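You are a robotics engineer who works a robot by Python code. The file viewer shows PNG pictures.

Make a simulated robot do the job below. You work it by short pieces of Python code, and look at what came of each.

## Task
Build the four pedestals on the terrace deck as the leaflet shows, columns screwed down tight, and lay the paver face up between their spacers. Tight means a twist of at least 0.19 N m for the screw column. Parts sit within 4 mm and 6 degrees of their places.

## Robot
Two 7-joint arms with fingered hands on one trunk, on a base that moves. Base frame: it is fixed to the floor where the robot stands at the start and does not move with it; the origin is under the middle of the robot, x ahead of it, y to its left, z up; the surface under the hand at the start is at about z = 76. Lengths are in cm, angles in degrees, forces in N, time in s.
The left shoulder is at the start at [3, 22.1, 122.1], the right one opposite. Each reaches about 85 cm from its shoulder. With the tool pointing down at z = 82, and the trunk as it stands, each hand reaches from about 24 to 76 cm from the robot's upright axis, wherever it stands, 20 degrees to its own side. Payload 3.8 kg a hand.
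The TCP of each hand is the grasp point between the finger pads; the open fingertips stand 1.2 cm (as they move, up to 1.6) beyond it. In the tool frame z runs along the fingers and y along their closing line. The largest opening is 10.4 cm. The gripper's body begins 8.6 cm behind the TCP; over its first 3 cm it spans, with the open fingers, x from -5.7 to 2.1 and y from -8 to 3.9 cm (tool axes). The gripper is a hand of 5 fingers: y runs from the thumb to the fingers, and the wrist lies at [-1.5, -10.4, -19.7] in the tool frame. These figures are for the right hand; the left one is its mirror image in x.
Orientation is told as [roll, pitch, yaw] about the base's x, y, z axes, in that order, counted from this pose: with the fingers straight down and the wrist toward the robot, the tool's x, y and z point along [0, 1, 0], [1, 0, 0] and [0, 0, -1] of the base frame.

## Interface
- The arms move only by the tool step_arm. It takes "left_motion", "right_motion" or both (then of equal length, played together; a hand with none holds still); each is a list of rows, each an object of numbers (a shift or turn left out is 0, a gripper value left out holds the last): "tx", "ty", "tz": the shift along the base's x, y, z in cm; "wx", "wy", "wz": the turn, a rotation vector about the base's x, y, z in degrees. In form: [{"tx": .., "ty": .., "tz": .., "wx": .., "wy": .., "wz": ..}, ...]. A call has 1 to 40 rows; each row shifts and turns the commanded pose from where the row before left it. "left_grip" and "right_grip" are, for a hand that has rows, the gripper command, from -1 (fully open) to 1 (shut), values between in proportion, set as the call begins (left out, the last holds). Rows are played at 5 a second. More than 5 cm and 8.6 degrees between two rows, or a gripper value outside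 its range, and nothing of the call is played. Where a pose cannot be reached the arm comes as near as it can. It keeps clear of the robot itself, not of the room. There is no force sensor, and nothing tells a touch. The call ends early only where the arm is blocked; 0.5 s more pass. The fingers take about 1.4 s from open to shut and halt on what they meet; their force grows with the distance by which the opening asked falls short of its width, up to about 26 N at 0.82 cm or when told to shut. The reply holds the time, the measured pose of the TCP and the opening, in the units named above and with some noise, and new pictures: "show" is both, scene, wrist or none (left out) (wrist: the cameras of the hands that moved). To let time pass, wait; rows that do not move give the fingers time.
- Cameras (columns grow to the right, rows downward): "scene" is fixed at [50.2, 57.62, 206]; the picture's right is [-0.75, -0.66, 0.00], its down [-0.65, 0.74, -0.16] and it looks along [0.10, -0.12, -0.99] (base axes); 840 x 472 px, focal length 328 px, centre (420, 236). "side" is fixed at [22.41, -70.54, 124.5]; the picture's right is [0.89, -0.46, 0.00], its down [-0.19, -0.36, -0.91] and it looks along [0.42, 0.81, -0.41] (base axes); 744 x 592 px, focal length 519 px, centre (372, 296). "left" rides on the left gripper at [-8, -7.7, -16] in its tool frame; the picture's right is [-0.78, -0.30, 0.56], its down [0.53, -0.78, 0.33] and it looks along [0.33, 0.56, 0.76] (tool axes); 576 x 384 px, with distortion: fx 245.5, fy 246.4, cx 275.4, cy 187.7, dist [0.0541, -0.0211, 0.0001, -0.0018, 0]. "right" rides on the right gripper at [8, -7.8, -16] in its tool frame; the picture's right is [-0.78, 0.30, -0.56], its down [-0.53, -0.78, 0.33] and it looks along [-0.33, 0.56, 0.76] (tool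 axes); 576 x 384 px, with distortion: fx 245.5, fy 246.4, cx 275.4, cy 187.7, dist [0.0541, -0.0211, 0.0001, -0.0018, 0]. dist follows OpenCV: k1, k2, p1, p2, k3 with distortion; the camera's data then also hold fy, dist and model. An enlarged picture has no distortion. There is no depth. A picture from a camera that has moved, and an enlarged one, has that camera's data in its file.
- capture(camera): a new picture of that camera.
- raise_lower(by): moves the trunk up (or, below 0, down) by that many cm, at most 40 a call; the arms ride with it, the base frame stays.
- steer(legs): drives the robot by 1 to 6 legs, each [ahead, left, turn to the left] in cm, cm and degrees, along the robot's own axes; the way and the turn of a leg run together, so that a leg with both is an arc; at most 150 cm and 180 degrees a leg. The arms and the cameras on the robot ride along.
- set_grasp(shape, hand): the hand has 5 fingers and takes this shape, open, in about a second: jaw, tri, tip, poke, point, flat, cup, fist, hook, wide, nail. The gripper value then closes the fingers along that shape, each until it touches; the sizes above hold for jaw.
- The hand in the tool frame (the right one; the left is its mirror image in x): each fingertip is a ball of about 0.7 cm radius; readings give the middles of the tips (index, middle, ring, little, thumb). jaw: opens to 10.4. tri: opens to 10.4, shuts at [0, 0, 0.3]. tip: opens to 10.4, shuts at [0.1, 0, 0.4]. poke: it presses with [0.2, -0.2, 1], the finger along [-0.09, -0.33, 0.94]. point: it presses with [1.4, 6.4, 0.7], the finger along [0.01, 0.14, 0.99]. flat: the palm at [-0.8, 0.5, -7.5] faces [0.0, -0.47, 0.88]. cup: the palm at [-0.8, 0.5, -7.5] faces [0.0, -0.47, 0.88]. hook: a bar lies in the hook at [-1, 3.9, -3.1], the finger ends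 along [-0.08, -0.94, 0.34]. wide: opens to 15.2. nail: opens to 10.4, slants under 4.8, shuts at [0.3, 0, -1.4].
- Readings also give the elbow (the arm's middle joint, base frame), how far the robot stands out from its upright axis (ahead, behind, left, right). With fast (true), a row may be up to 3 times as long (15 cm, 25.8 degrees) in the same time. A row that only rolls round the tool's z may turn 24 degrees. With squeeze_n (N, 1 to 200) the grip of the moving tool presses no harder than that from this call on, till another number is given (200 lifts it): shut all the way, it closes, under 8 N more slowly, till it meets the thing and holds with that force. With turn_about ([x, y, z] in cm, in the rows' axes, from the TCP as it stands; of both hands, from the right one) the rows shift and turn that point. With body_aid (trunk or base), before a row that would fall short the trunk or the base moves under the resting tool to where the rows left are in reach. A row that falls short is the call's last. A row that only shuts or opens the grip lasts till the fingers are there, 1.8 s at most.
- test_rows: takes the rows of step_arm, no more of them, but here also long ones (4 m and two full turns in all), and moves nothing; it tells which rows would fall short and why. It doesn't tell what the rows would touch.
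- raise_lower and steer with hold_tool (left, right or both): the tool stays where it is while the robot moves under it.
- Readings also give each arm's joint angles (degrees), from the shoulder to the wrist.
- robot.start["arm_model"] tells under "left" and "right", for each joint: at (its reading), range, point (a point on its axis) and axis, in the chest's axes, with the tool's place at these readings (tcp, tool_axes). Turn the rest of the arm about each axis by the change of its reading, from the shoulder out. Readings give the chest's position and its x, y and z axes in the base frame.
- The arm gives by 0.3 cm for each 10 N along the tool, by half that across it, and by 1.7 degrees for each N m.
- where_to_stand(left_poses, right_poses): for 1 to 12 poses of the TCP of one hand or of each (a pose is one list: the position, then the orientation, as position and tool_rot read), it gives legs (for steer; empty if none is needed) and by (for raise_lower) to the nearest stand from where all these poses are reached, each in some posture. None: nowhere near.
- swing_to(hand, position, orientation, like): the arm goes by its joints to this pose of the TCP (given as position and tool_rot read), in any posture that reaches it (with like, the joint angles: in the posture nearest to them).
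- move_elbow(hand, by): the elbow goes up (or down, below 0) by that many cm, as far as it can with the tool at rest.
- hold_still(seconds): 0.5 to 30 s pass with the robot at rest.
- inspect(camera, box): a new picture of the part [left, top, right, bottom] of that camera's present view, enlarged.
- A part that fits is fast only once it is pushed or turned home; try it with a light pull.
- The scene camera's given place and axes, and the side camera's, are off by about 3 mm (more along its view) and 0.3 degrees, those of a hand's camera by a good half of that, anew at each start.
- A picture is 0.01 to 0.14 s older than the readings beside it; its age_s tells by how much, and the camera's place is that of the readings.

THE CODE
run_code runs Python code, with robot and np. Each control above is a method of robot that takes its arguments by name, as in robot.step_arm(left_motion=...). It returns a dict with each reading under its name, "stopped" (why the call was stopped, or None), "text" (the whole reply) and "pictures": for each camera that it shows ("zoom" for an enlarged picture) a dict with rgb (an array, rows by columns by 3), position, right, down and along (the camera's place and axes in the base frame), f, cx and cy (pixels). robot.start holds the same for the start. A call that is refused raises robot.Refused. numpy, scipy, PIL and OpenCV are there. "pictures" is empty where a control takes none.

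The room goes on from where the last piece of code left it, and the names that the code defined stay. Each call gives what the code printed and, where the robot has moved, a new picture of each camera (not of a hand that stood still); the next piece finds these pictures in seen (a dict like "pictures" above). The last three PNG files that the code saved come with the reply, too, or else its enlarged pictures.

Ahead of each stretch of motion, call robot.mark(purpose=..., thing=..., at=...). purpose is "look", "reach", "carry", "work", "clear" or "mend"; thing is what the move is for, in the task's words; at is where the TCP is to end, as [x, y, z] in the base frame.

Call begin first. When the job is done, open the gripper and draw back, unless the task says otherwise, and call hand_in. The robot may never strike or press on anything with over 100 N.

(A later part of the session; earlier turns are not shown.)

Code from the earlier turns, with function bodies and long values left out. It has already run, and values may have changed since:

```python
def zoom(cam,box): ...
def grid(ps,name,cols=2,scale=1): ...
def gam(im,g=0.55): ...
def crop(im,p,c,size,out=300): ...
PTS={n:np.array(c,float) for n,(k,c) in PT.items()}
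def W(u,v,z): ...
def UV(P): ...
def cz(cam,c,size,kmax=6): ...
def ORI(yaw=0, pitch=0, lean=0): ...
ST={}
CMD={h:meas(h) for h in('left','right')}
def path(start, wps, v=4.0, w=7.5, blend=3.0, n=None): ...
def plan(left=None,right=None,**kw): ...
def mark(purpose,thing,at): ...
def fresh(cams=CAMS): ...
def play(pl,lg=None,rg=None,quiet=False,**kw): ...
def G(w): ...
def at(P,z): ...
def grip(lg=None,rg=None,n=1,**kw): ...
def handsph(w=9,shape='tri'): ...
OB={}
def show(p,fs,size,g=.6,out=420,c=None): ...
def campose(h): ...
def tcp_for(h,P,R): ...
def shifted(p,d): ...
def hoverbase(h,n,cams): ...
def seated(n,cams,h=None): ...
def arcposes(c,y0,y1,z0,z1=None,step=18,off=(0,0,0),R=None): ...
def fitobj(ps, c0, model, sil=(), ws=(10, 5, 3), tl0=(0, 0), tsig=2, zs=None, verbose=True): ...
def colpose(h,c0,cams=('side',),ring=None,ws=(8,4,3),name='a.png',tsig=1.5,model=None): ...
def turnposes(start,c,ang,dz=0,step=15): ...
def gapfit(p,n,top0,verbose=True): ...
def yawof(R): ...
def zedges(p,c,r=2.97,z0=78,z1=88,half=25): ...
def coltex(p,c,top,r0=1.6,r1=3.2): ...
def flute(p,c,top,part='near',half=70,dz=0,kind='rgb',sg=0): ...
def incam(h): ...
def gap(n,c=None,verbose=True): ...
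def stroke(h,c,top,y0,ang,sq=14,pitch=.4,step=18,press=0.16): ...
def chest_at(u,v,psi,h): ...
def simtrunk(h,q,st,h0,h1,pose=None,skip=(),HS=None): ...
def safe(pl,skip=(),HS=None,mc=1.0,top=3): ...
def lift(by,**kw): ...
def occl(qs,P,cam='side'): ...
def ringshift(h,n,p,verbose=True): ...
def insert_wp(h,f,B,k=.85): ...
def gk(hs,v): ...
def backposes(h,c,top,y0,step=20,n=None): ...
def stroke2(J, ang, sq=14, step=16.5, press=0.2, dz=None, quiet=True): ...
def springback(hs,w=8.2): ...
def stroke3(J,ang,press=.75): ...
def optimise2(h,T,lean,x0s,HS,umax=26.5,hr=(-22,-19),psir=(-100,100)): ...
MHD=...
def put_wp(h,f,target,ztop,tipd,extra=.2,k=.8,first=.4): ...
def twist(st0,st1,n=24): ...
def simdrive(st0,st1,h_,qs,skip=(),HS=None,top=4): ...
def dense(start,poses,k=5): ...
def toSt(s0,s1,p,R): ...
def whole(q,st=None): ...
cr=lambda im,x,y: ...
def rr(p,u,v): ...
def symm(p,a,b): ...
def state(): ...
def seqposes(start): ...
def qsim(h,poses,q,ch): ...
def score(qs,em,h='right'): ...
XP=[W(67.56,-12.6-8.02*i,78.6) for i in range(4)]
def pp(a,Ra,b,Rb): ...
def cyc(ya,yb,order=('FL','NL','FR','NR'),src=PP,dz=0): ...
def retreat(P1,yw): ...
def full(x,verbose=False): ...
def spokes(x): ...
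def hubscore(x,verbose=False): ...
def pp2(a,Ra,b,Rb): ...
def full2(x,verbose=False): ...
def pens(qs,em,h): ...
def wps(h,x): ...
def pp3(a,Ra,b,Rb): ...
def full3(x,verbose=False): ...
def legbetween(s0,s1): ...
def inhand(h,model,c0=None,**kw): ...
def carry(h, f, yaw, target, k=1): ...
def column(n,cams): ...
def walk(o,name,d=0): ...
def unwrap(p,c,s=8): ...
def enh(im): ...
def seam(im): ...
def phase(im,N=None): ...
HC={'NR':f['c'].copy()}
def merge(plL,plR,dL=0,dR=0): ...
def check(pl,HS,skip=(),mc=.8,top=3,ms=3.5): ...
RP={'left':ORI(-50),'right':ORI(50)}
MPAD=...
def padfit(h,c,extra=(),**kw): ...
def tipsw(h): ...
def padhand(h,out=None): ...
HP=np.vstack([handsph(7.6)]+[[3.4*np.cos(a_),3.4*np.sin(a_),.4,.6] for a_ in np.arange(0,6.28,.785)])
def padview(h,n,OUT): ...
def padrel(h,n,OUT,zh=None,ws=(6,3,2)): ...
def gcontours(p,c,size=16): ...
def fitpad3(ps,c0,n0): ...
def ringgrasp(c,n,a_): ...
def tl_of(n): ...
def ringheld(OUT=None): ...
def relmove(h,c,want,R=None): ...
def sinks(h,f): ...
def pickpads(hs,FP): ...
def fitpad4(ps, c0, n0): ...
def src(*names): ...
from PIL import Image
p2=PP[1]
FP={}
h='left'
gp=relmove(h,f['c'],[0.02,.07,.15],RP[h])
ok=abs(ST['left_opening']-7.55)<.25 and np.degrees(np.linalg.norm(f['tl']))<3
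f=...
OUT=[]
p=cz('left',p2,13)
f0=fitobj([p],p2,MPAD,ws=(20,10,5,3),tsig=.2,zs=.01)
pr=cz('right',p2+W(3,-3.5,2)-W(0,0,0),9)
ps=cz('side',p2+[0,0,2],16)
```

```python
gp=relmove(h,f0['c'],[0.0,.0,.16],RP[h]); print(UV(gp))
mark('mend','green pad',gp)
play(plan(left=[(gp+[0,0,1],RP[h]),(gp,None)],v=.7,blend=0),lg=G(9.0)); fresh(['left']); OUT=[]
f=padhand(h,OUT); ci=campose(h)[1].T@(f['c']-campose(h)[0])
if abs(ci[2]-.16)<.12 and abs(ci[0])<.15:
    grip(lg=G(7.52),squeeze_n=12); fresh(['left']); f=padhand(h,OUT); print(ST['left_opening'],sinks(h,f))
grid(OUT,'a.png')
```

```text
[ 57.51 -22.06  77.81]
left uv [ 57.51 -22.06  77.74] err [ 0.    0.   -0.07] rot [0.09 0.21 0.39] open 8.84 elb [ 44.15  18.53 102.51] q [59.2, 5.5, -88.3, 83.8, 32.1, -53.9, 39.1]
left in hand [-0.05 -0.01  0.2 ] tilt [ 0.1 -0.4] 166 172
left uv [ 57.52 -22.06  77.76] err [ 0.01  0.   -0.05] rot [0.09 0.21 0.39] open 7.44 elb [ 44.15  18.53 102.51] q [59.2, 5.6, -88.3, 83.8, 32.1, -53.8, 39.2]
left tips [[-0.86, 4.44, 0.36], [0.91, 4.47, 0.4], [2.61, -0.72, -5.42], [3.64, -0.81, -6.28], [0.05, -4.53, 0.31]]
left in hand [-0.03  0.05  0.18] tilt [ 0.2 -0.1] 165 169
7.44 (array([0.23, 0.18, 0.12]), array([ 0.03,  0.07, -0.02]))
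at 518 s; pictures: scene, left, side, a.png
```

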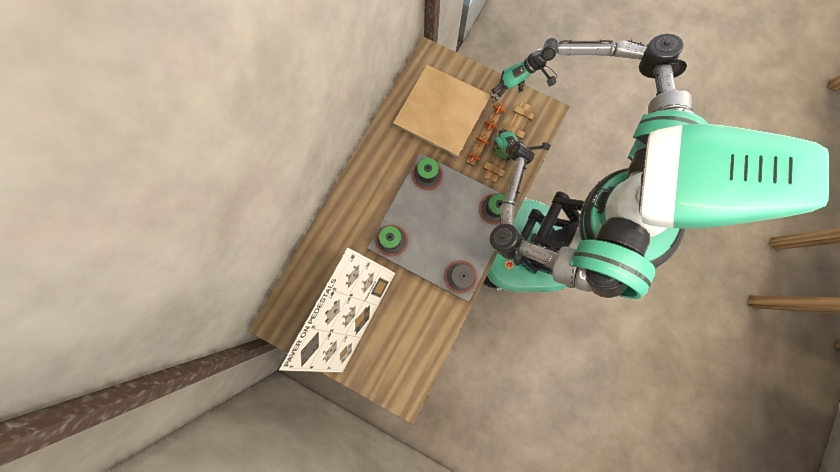

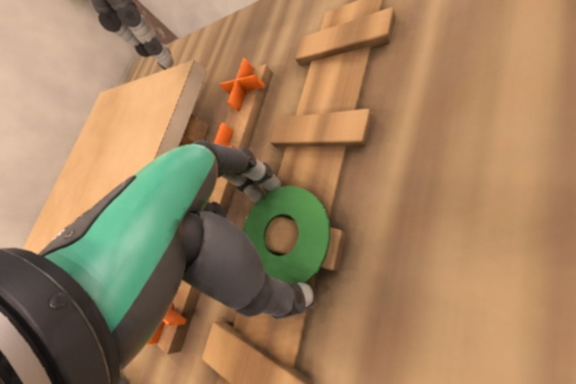

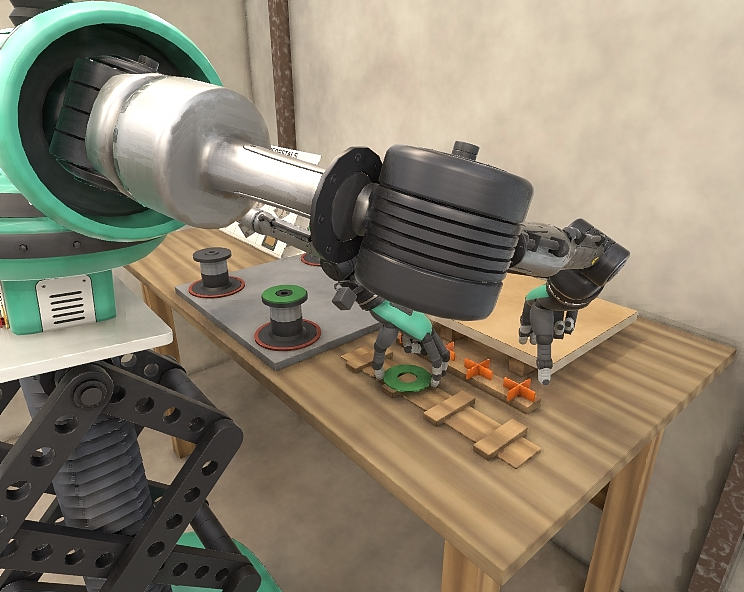

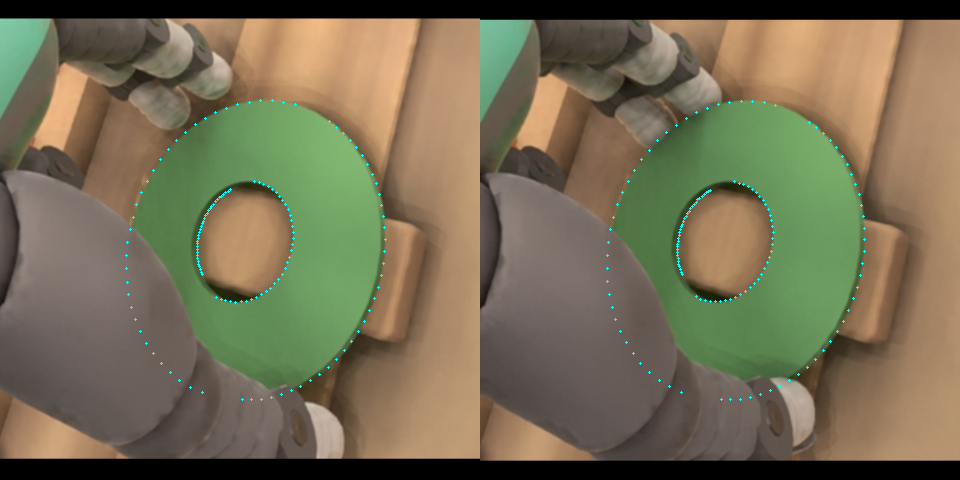

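```python
mark('carry','green pad',at(PTS['NL'],87))
play(plan(left=[(CMD[h][0]+[0,0,2],None)],v=1,blend=0)); fresh(); OUT=[]
f=padhand(h,OUT); print(ST['left_opening'],sinks(h,f))
c0=W(50.28,33.44,86.25); ps=cz('side',c0,13); pc=cz('scene',c0,20); print(MHD)
hd=fitobj([ps],c0,MHD,ws=(8,4,2),tsig=.1,zs=.005); OUT.append(show(ps,[hd],12,out=480))
grid(OUT,'a.png')
```

```text
left uv [ 57.5  -21.99  79.7 ] err [-0.01  0.07 -0.11] rot [0.09 0.21 0.39] open 7.72 elb [ 44.52  18.54 102.99] q [60.4, 6.1, -87.1, 86.4, 33.3, -56.4, 39.0]
left in hand [0.04 0.   0.32] tilt [-4.6  4. ] 163 171
7.72 (array([0.23, 0.17, 0.11]), array([-0.03, -0.08, -0.15]))
[(0, 4.19, 'far', 'log', 1, 100), (0, 4.19, 'near', 'log', -1, 80), (-0.8, 4.19, 'near', 'log', 1, 75), (0.3, 0.66, 'all', 'log', 1), (0.3, 1.4, 'near', 'log', -1, 80)]
uv [50.17 33.36 86.25] tilt [-0.07  0.02] inl 293 299
at 519 s; pictures: scene, left, side, a.png
```

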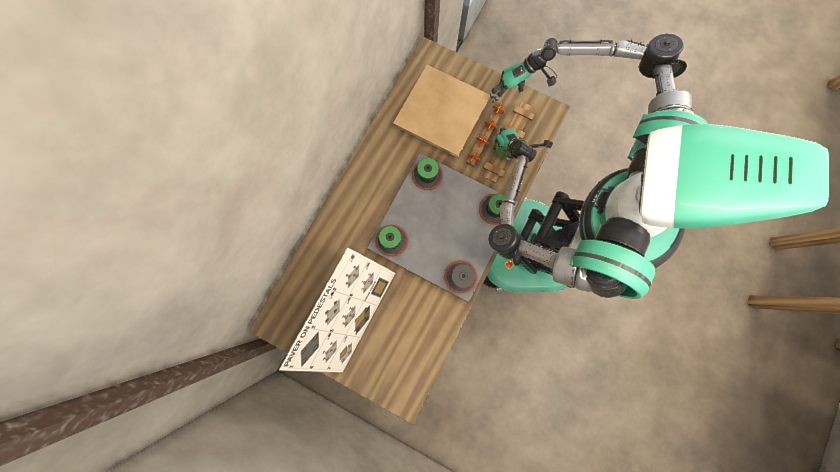

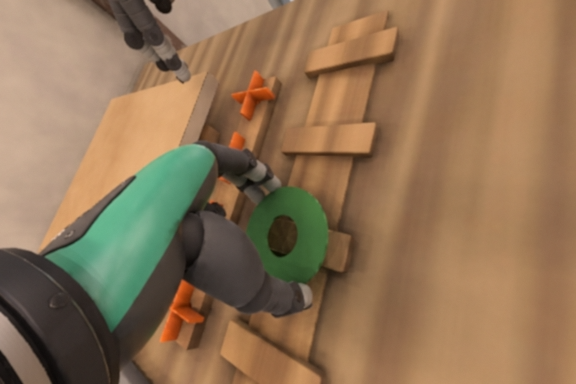

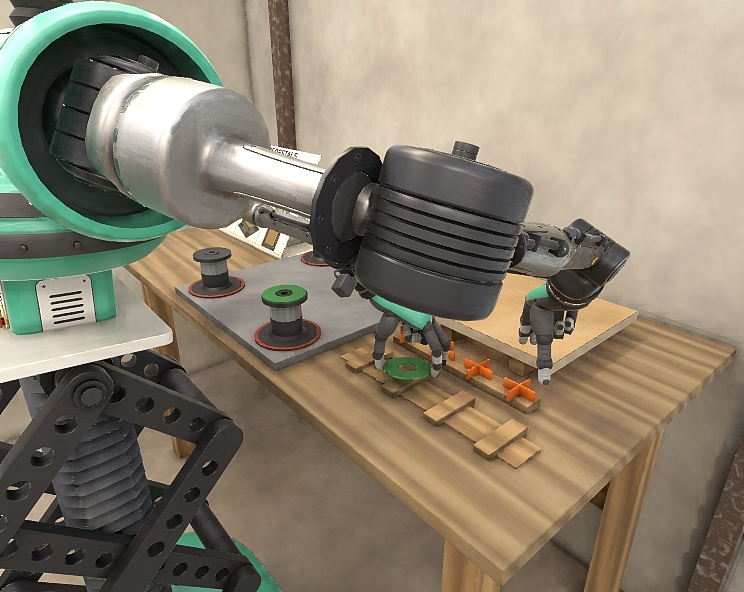

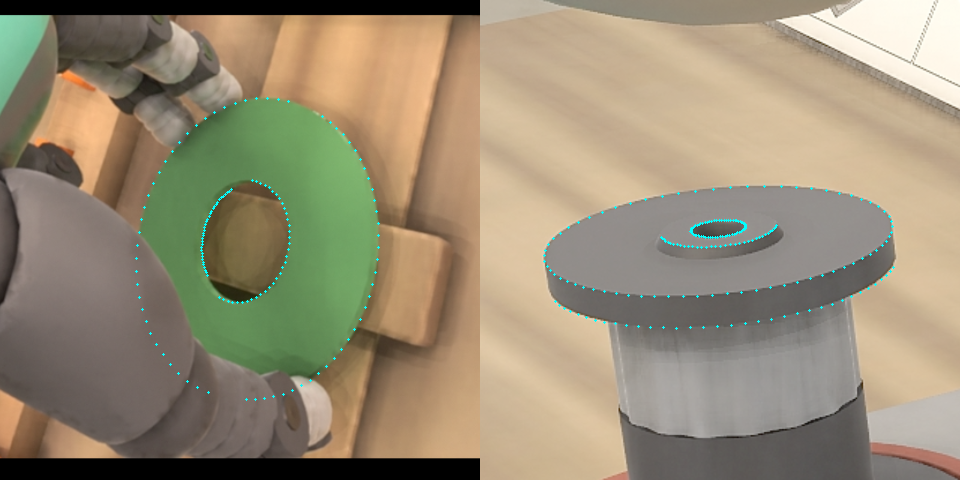

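```python
HC['NL']=W(50.2,33.4,86.25)
gp=CMD[h][0]-[0,0,2]
mark('mend','green pad',gp)
play(plan(left=[(gp+[0,0,.1],None)],v=.9,blend=0),quiet=True)
play({'left':[(gp,RP[h]),(gp-[0,0,.12],RP[h]),(gp-[0,0,.12],RP[h])]},lg=G(8.5)); fresh(['left']); OUT=[]
f=padhand(h,OUT); print(ST['left_fingertips'],UV(f['c']))
grid(OUT,'a.png')
```

```text
left uv [ 57.6  -22.1   77.54] err [ 0.1  -0.04 -0.15] rot [0.09 0.21 0.39] open 8.36 elb [ 44.15  18.15 102.61] q [59.5, 5.3, -89.0, 83.3, 32.3, -53.3, 39.6]
left in hand [ 0.06 -0.1   0.02] tilt [ 0.1 -0.3] 165 169
[[-0.85, 4.93, 0.37], [0.86, 4.9, 0.42], [2.47, -0.61, -5.95], [3.71, -0.71, -6.46], [0.0, -5.1, 0.3]] [ 57.55 -21.79  77.46]
at 521 s; pictures: scene, left, side, a.png
```

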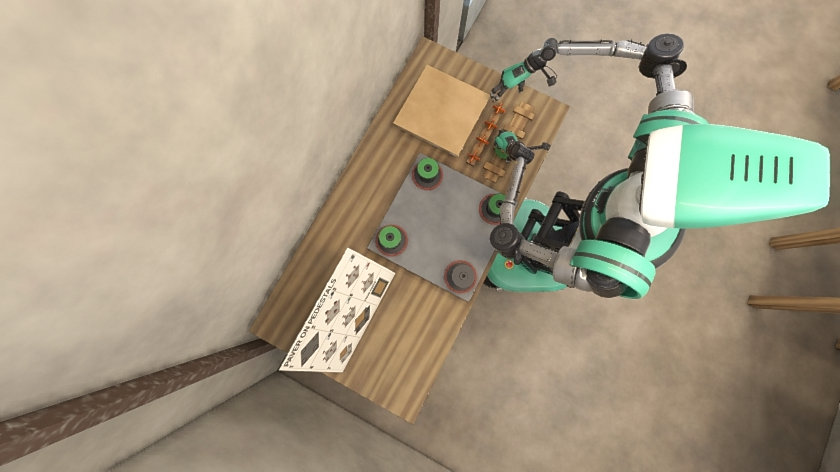

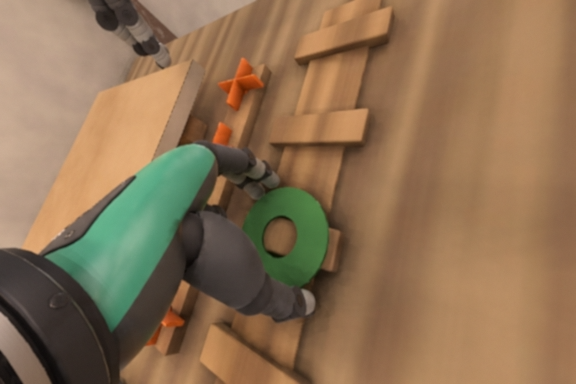

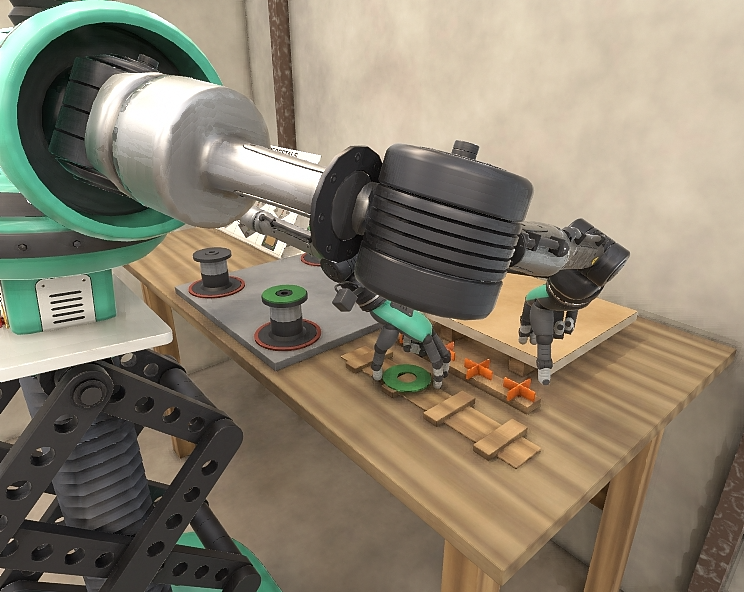

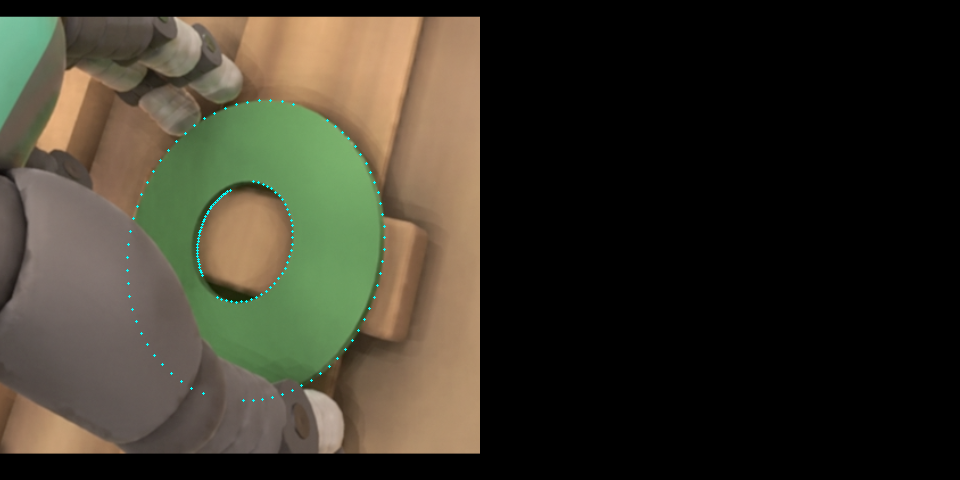

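```python
grip(lg=G(7.5),squeeze_n=12); fresh(['left']); OUT=[]
f=padhand(h,OUT); print(ST['left_opening'],sinks(h,f))
mark('carry','green pad',at(PTS['NL'],87))
play(plan(left=[(CMD[h][0]+[0,0,2.2],None)],v=1,blend=0)); fresh(['left'])
f=padhand(h,OUT); print(ST['left_opening'],sinks(h,f))
grid(OUT,'a.png')
pL,RL=carry('left',f,-50,at(HC['NL'],88.0),k=.5)
for yaw in(-35,-50,-65):
    pL,RL=carry('left',f,yaw,at(HC['NL'],88.0),k=.5)
    wl=[(CMD[h][0]+[0,0,3],None),(W(61,-6,89.5),None),(W(59,20,90),RL),(pL+[0,0,1.7],RL),(pL,RL)]
    pl=plan(left=wl,v=[2.5,4,4,3,1.3],w=6); check(pl,HP,mc=.1,skip=('p2',))
```

```text
left uv [ 57.6  -22.1   77.55] err [ 0.1  -0.04 -0.14] rot [0.09 0.21 0.39] open 7.33 elb [ 44.15  18.15 102.61] q [59.5, 5.3, -89.0, 83.3, 32.2, -53.3, 39.6]
left tips [[-0.88, 4.34, 0.4], [0.86, 4.34, 0.4], [2.54, -0.75, -5.86], [3.61, -0.81, -6.48], [-0.02, -4.29, 0.32]]
left in hand [ 0.14  0.21 -0.09] tilt [-0.2 -1.8] 157 166
7.33 (array([0.45, 0.51, 0.2 ]), array([0.34, 0.34, 0.26]))
left uv [ 57.59 -22.09  79.74] err [ 0.08 -0.02 -0.15] rot [0.09 0.21 0.39] open 7.29 elb [ 44.82  18.64 103.27] q [60.9, 6.0, -87.6, 86.4, 33.6, -56.2, 39.6]
left in hand [ 0.13  0.11 -0.07] tilt [-2.7  0.1] 162 168
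7.29 (array([0.16, 0.34, 0.1 ]), array([0.35, 0.37, 0.26]))
left err 0.0 q [ 60. 111. -85. 128.  99. -26. -27.] margin 13 j4 el [ 15.  48. 124.] [('NL', (0.2, 47, 39)), ('NR', (3.0, 53, 16)), ('x2', (3.6, 49, 0))]
rows 20 arms apart 10.3 j6max [-26, -44]
left err 0.0 q [ 63. 108. -85. 122. 116. -35. -55.] margin 19 j4 el [ 16.  48. 123.] [('NL', (0.2, 47, 39)), ('NR', (3.0, 53, 16)), ('x2', (3.6, 49, 0))]
rows 20 arms apart 10.3 j6max [-35, -44]
left err 0.0 q [ 61. 104. -82. 117. 124. -45. -73.] margin 24 j4 el [ 18.  48. 122.] [('NL', (0.2, 47, 39)), ('NR', (3.1, 53, 16)), ('x2', (3.6, 49, 0))]
rows 20 arms apart 10.3 j6max [-45, -44]
at 523 s; pictures: scene, left, side, a.png
```

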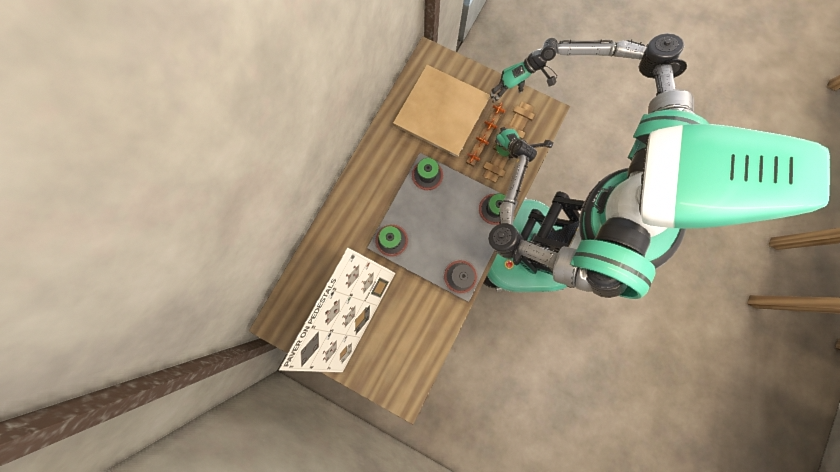

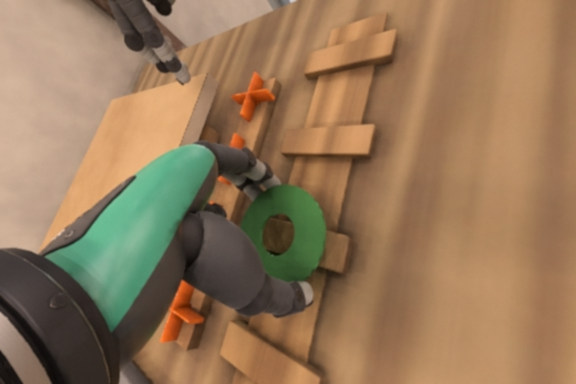

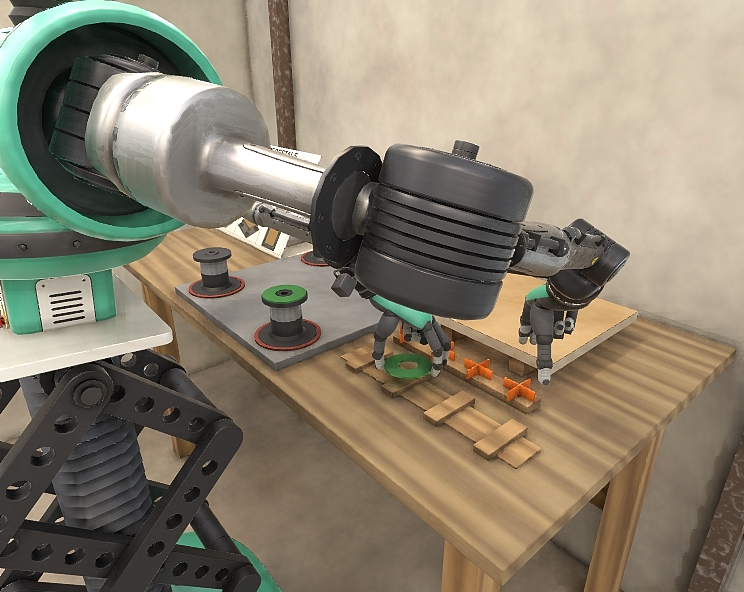

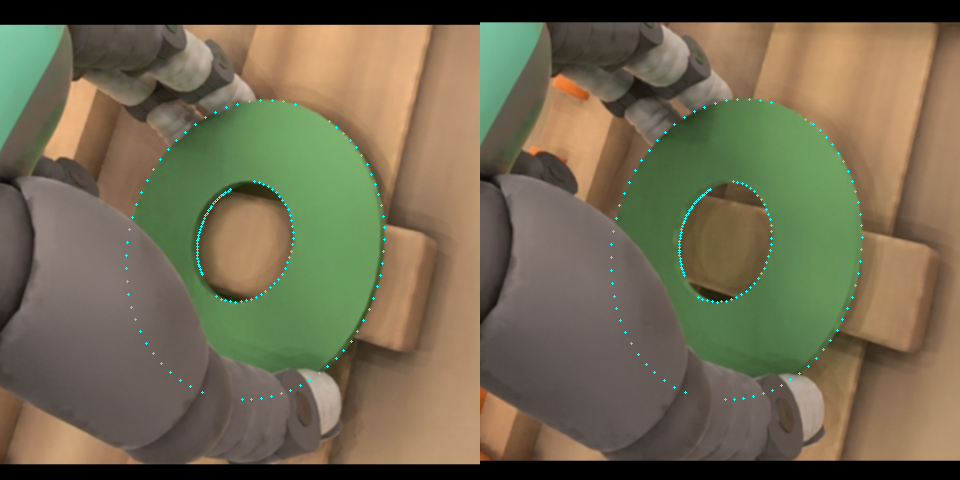

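```python
OB.pop('p2',None)
pL,RL=carry('left',f,-50,at(HC['NL'],88.0),k=.7)
wl=[(CMD[h][0]+[0,0,3],None),(W(61,-6,89.3),None),(W(59,20,90),RL),(pL+[0,0,1.7],RL),(pL,RL)]
RX={'left':ORI(-45),'right':ORI(45)}
wr=[(at(XP[2],84.5),RX['right']),(at(XP[2],82.3),RX['right'])]
plL=path(CMD['left'],wl,v=[2.5,4,4,3,1.3],w=6); plR=path(CMD['right'],wr,v=[2,1.2],w=6)
pl=merge(plL,plR,0,8)
if check(pl,{'left':HP,'right':handsph(4,'tip')},mc=.1):
    mark('carry','green pad',pL)
    play({'left':pl['left']}); fresh(); OUT=[]
    fL,hdL,c0L=padrel('left','NL',OUT)
    ps=cz('side',at(HC['NL'],87),14); OUT.append(crop(gam(ps,.7),ps,at(HC['NL'],87),14,640))
    grid(OUT,'a.png')
```

```text
left err 0.0 q [ 63. 108. -85. 123. 114. -35. -54.] margin 18 j4 el [ 16.  48. 123.] [('NL', (0.2, 47, 39)), ('NR', (2.9, 53, 16)), ('x2', (3.6, 49, 0))]
right err 0.0 q [ 69.  64. -86.  94.  91. -36. -23.] margin 48 j4 el [ 33. -50. 113.] [('x3', (2.2, 33, 39)), ('paver', (3.0, 43, 33)), ('x2', (3.4, 33, 39))]
rows 20 arms apart 10.2 j6max [-35, -36]
left uv [50.04 33.32 87.69] err [-0.04 -0.06 -0.2 ] rot [-0.09  0.3   0.18] open 7.3 elb [ 15.85  47.77 122.78] q [63.0, 108.2, -85.0, 123.1, 114.6, -35.0, -53.7]
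left in hand [ 0.2   0.1  -0.08] tilt [-2.3  1.2] 165 168
 pad [50.2  33.54 87.88] head prior [50.07 33.43 86.25] head fit [50.07 33.47 86.25] 136 142 pad-head [0.13 0.07 1.63]
at 528 s; pictures: scene, left, side, a.png
```

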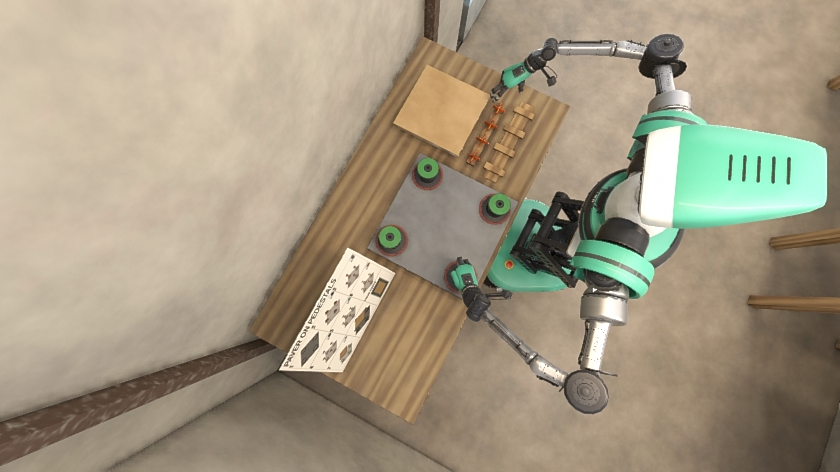

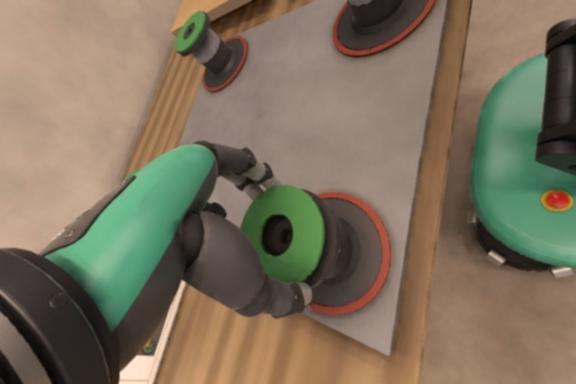

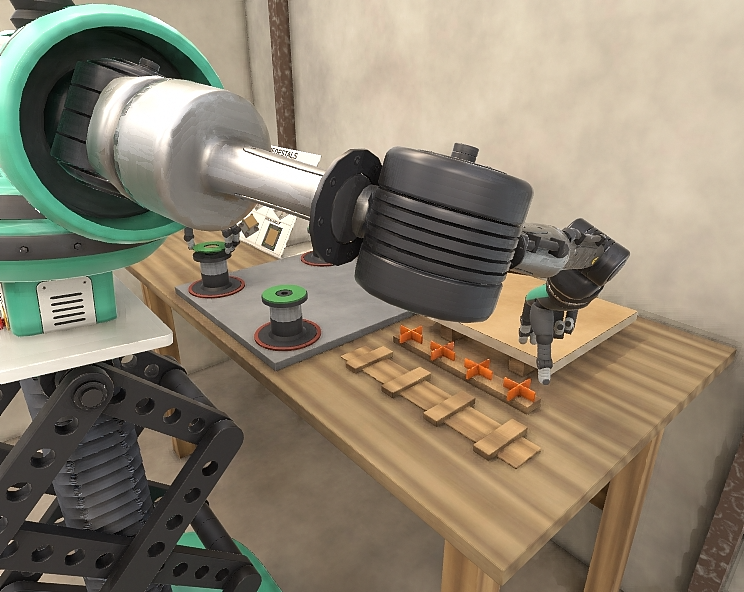

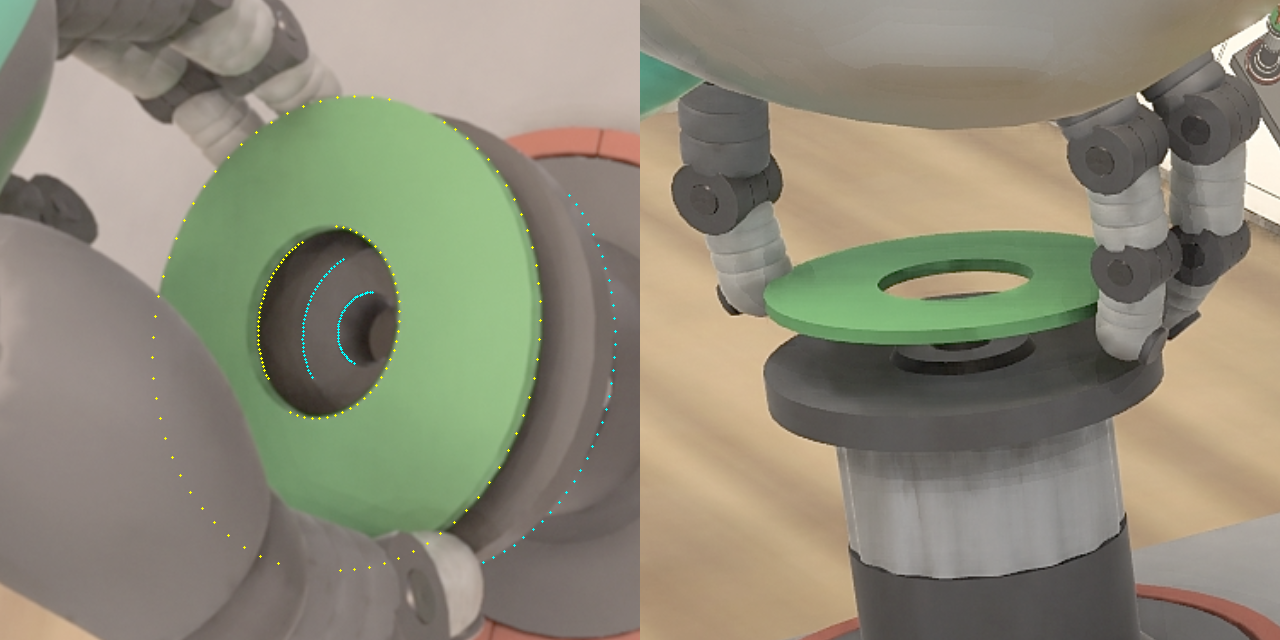

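```python
tgt=(c0L+hdL['c'])/2
wl=put_wp('left',fL,tgt,87.15,.3,extra=0,k=.9,first=.25)
play(plan(left=wl,v=.35,w=1.5,blend=0)); fresh(); OUT=[]
fL,hdL,c0L=padrel('left','NL',OUT)
ps=cz('side',at(HC['NL'],87),14); 
fs=fitobj([ps],fL['c'],MPAD,ws=(8,4,2),tsig=3,zs=.03); hs=fitobj([ps],HC['NL'],[MHD[1],MHD[2]],ws=(6,3,2),tsig=.1,zs=.005)
OUT.append(show(ps,[fs,hs],12,out=640))
grid(OUT,'a.png')
```

```text
left uv [49.89 33.36 87.23] err [-0.07  0.07  0.07] rot [0.25 0.24 0.12] open 7.3 elb [ 15.64  47.63 123.43] q [61.6, 108.6, -85.2, 124.7, 110.3, -31.8, -51.6]
left in hand [ 0.19  0.1  -0.1 ] tilt [0.  0.2] 167 168
 pad [50.13 33.33 87.21] head prior [50.12 33.33 86.25] head fit [50.05 33.37 86.25] 107 145 pad-head [ 0.08 -0.05  0.96]
uv [50.22 33.53 87.21] tilt [ 0.02 -0.02] inl 177 179
uv [50.21 33.39 86.25] tilt [-0.03 -0.02] inl 46 54
at 529 s; pictures: scene, left, side, a.png
```

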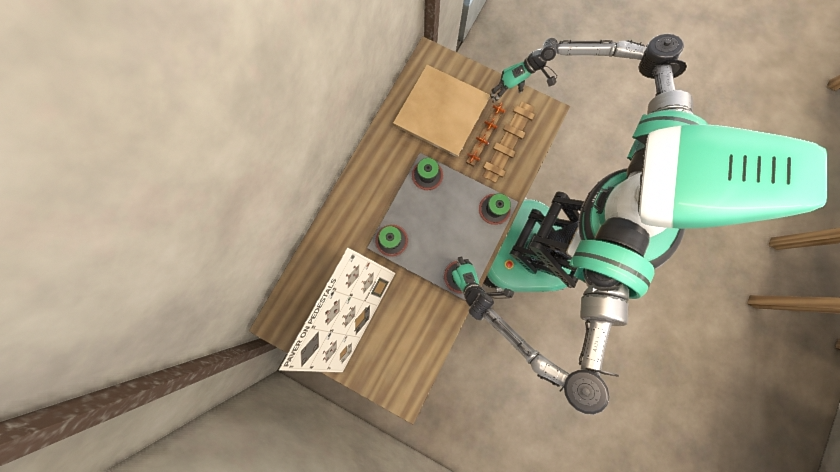

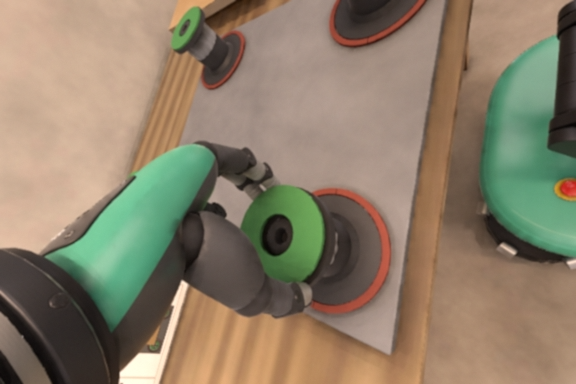

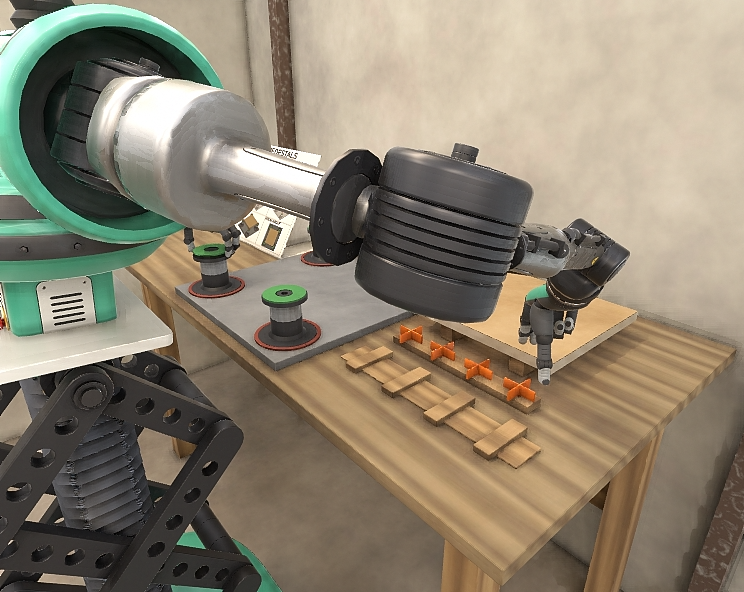

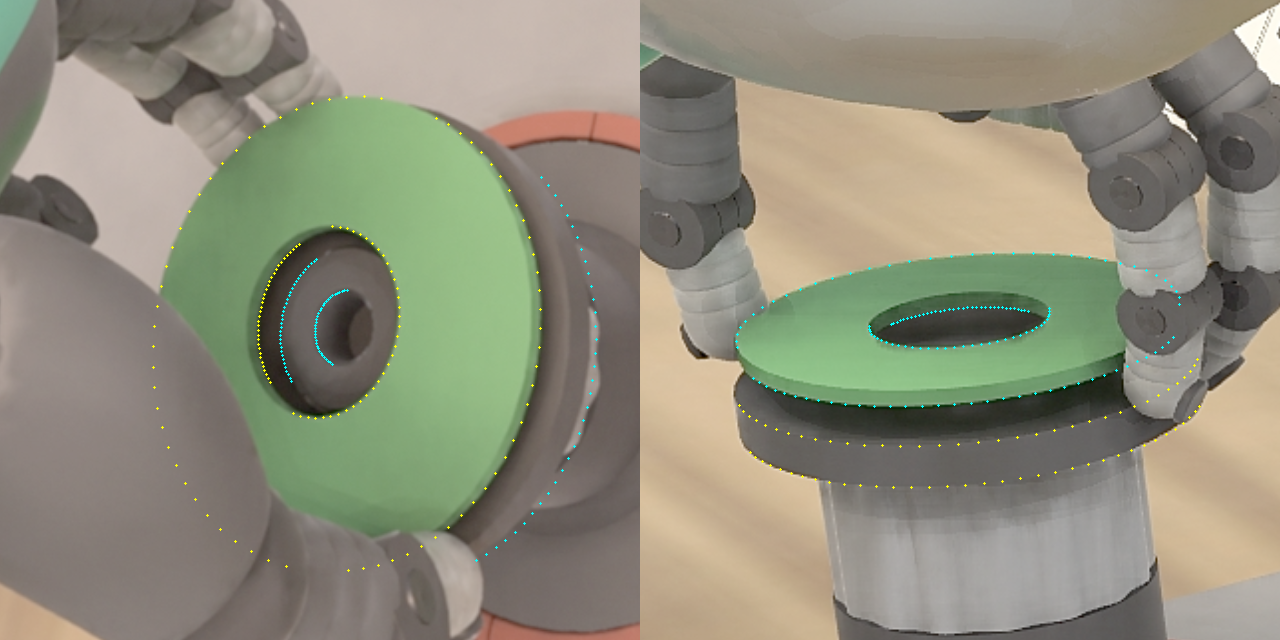

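```python
p0,R=CMD['left']; d=W(-.03,0,0)-W(0,0,0)
play({'left':[(p0+d-[0,0,.15],R),(p0+d-[0,0,.3],R)]},quiet=True)
mark('clear','green pad',p0)
grip(lg=G(9.2)); fresh(); OUT=[]
ps=cz('side',at(HC['NL'],86.5),13); p=ringshift('left','NL',cz('left',at(HC['NL'],86.5),12))
f=fitobj([p,ps],at(HC['NL'],86.55),MPAD[:3],ws=(12,6,3),tsig=4)
OUT=[show(p,[f],12,out=640),crop(gam(ps,.7),ps,f['c'],12,640)]
grid(OUT,'a.png')
```

```text
left uv [49.83 33.35 86.73] err [-0.09  0.06 -0.13] rot [0.25 0.24 0.12] open 8.98 elb [ 16.02  47.74 123.17] q [61.3, 108.1, -85.5, 124.4, 110.0, -31.3, -51.7]
left tips [[-1.01, 5.3, 0.47], [0.94, 5.35, 0.34], [2.57, -0.7, -5.61], [3.75, -0.78, -6.2], [-0.05, -5.42, 0.31]]
left ring shift [ 0.04 -0.06 -0.  ] 46 72
uv [50.23 33.4  86.54] tilt [-0.05  0.18] inl 255 261
at 531 s; pictures: scene, left, side, a.png
```

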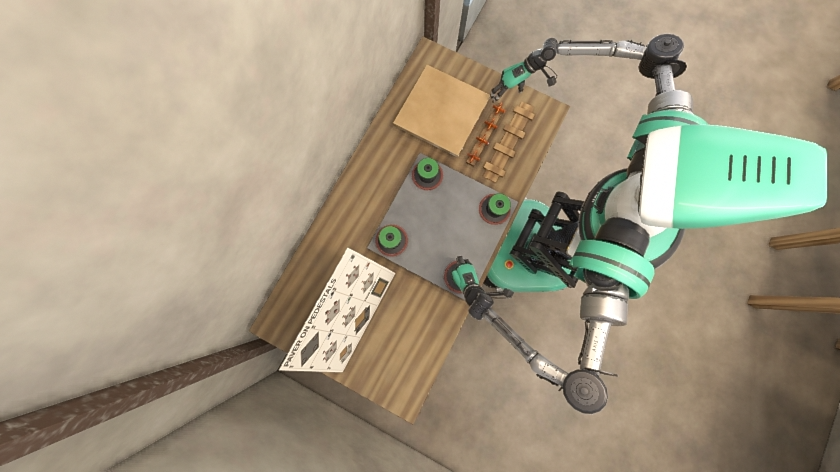

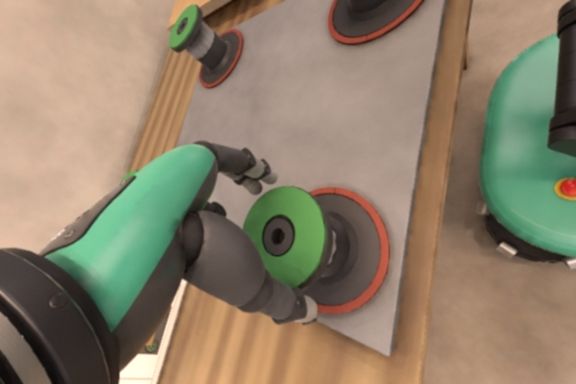

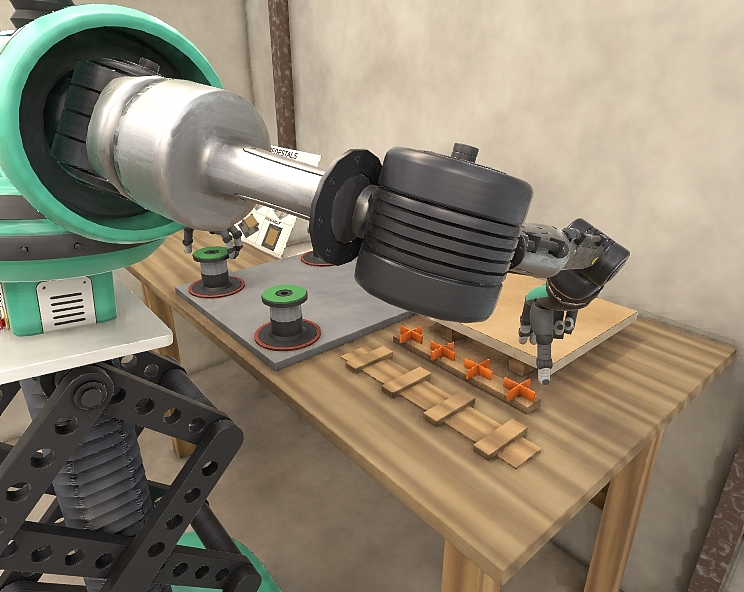

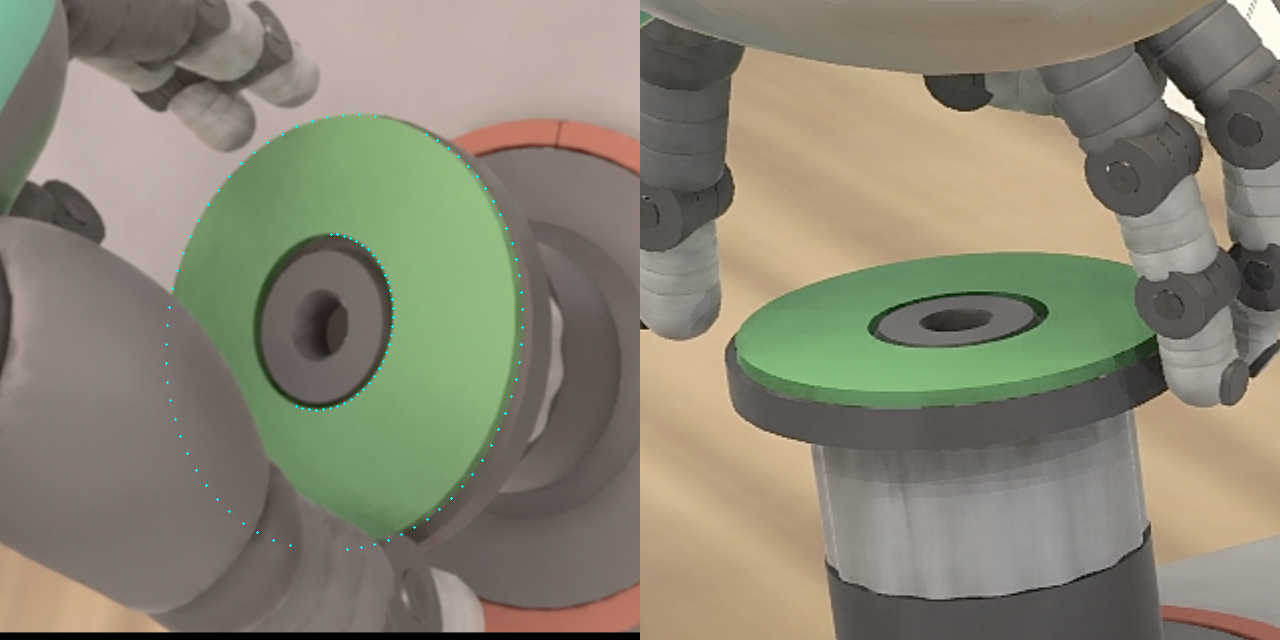

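```python
HC['NL']=W(50.22,33.40,86.25)
z=zoom('scene',[270,240,410,380]); im=z['rgb']; Image.fromarray(im).rotate(-118+0,expand=True,resample=Image.BICUBIC).save('a.png'); print(im.shape)
OUT=[]
for i in (2,3):
    ps=cz('side',XP[i],10); OUT.append(crop(gam(ps,.9),ps,XP[i],9,640))
for i in (0,1):
    pr=cz('right',XP[i],10); OUT.append(crop(gam(pr,.9),pr,XP[i],9,640))
grid(OUT,'b.png'); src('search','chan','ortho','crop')
```

```text
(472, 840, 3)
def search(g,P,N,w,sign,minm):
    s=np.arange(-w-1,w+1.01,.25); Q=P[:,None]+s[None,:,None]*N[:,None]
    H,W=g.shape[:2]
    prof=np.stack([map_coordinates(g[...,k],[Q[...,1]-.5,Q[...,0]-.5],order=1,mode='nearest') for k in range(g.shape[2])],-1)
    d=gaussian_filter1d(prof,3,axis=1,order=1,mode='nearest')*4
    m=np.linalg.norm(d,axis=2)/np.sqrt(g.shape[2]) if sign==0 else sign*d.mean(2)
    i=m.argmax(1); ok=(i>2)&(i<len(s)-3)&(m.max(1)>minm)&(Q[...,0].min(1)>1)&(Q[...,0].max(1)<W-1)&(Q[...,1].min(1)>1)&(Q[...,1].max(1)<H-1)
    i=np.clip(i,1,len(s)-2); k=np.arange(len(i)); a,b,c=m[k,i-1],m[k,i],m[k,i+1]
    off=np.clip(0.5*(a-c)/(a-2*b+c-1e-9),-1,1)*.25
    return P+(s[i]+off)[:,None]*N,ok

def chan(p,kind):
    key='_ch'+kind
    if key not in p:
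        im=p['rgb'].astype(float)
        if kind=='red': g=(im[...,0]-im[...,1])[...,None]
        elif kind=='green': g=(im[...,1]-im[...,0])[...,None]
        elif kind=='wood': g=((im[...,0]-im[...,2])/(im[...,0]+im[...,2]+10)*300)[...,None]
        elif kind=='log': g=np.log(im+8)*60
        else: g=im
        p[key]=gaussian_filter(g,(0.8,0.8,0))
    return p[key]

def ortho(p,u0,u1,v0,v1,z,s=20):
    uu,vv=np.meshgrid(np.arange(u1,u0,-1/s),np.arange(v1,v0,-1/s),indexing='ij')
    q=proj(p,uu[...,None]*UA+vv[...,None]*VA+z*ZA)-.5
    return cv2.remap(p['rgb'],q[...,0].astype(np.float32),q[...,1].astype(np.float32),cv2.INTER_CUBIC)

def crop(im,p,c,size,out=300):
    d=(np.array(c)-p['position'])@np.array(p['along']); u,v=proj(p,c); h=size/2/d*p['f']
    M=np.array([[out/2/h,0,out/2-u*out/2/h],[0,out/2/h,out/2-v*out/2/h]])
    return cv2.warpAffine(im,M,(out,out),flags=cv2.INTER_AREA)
at 531 s; pictures: a.png, b.png
```

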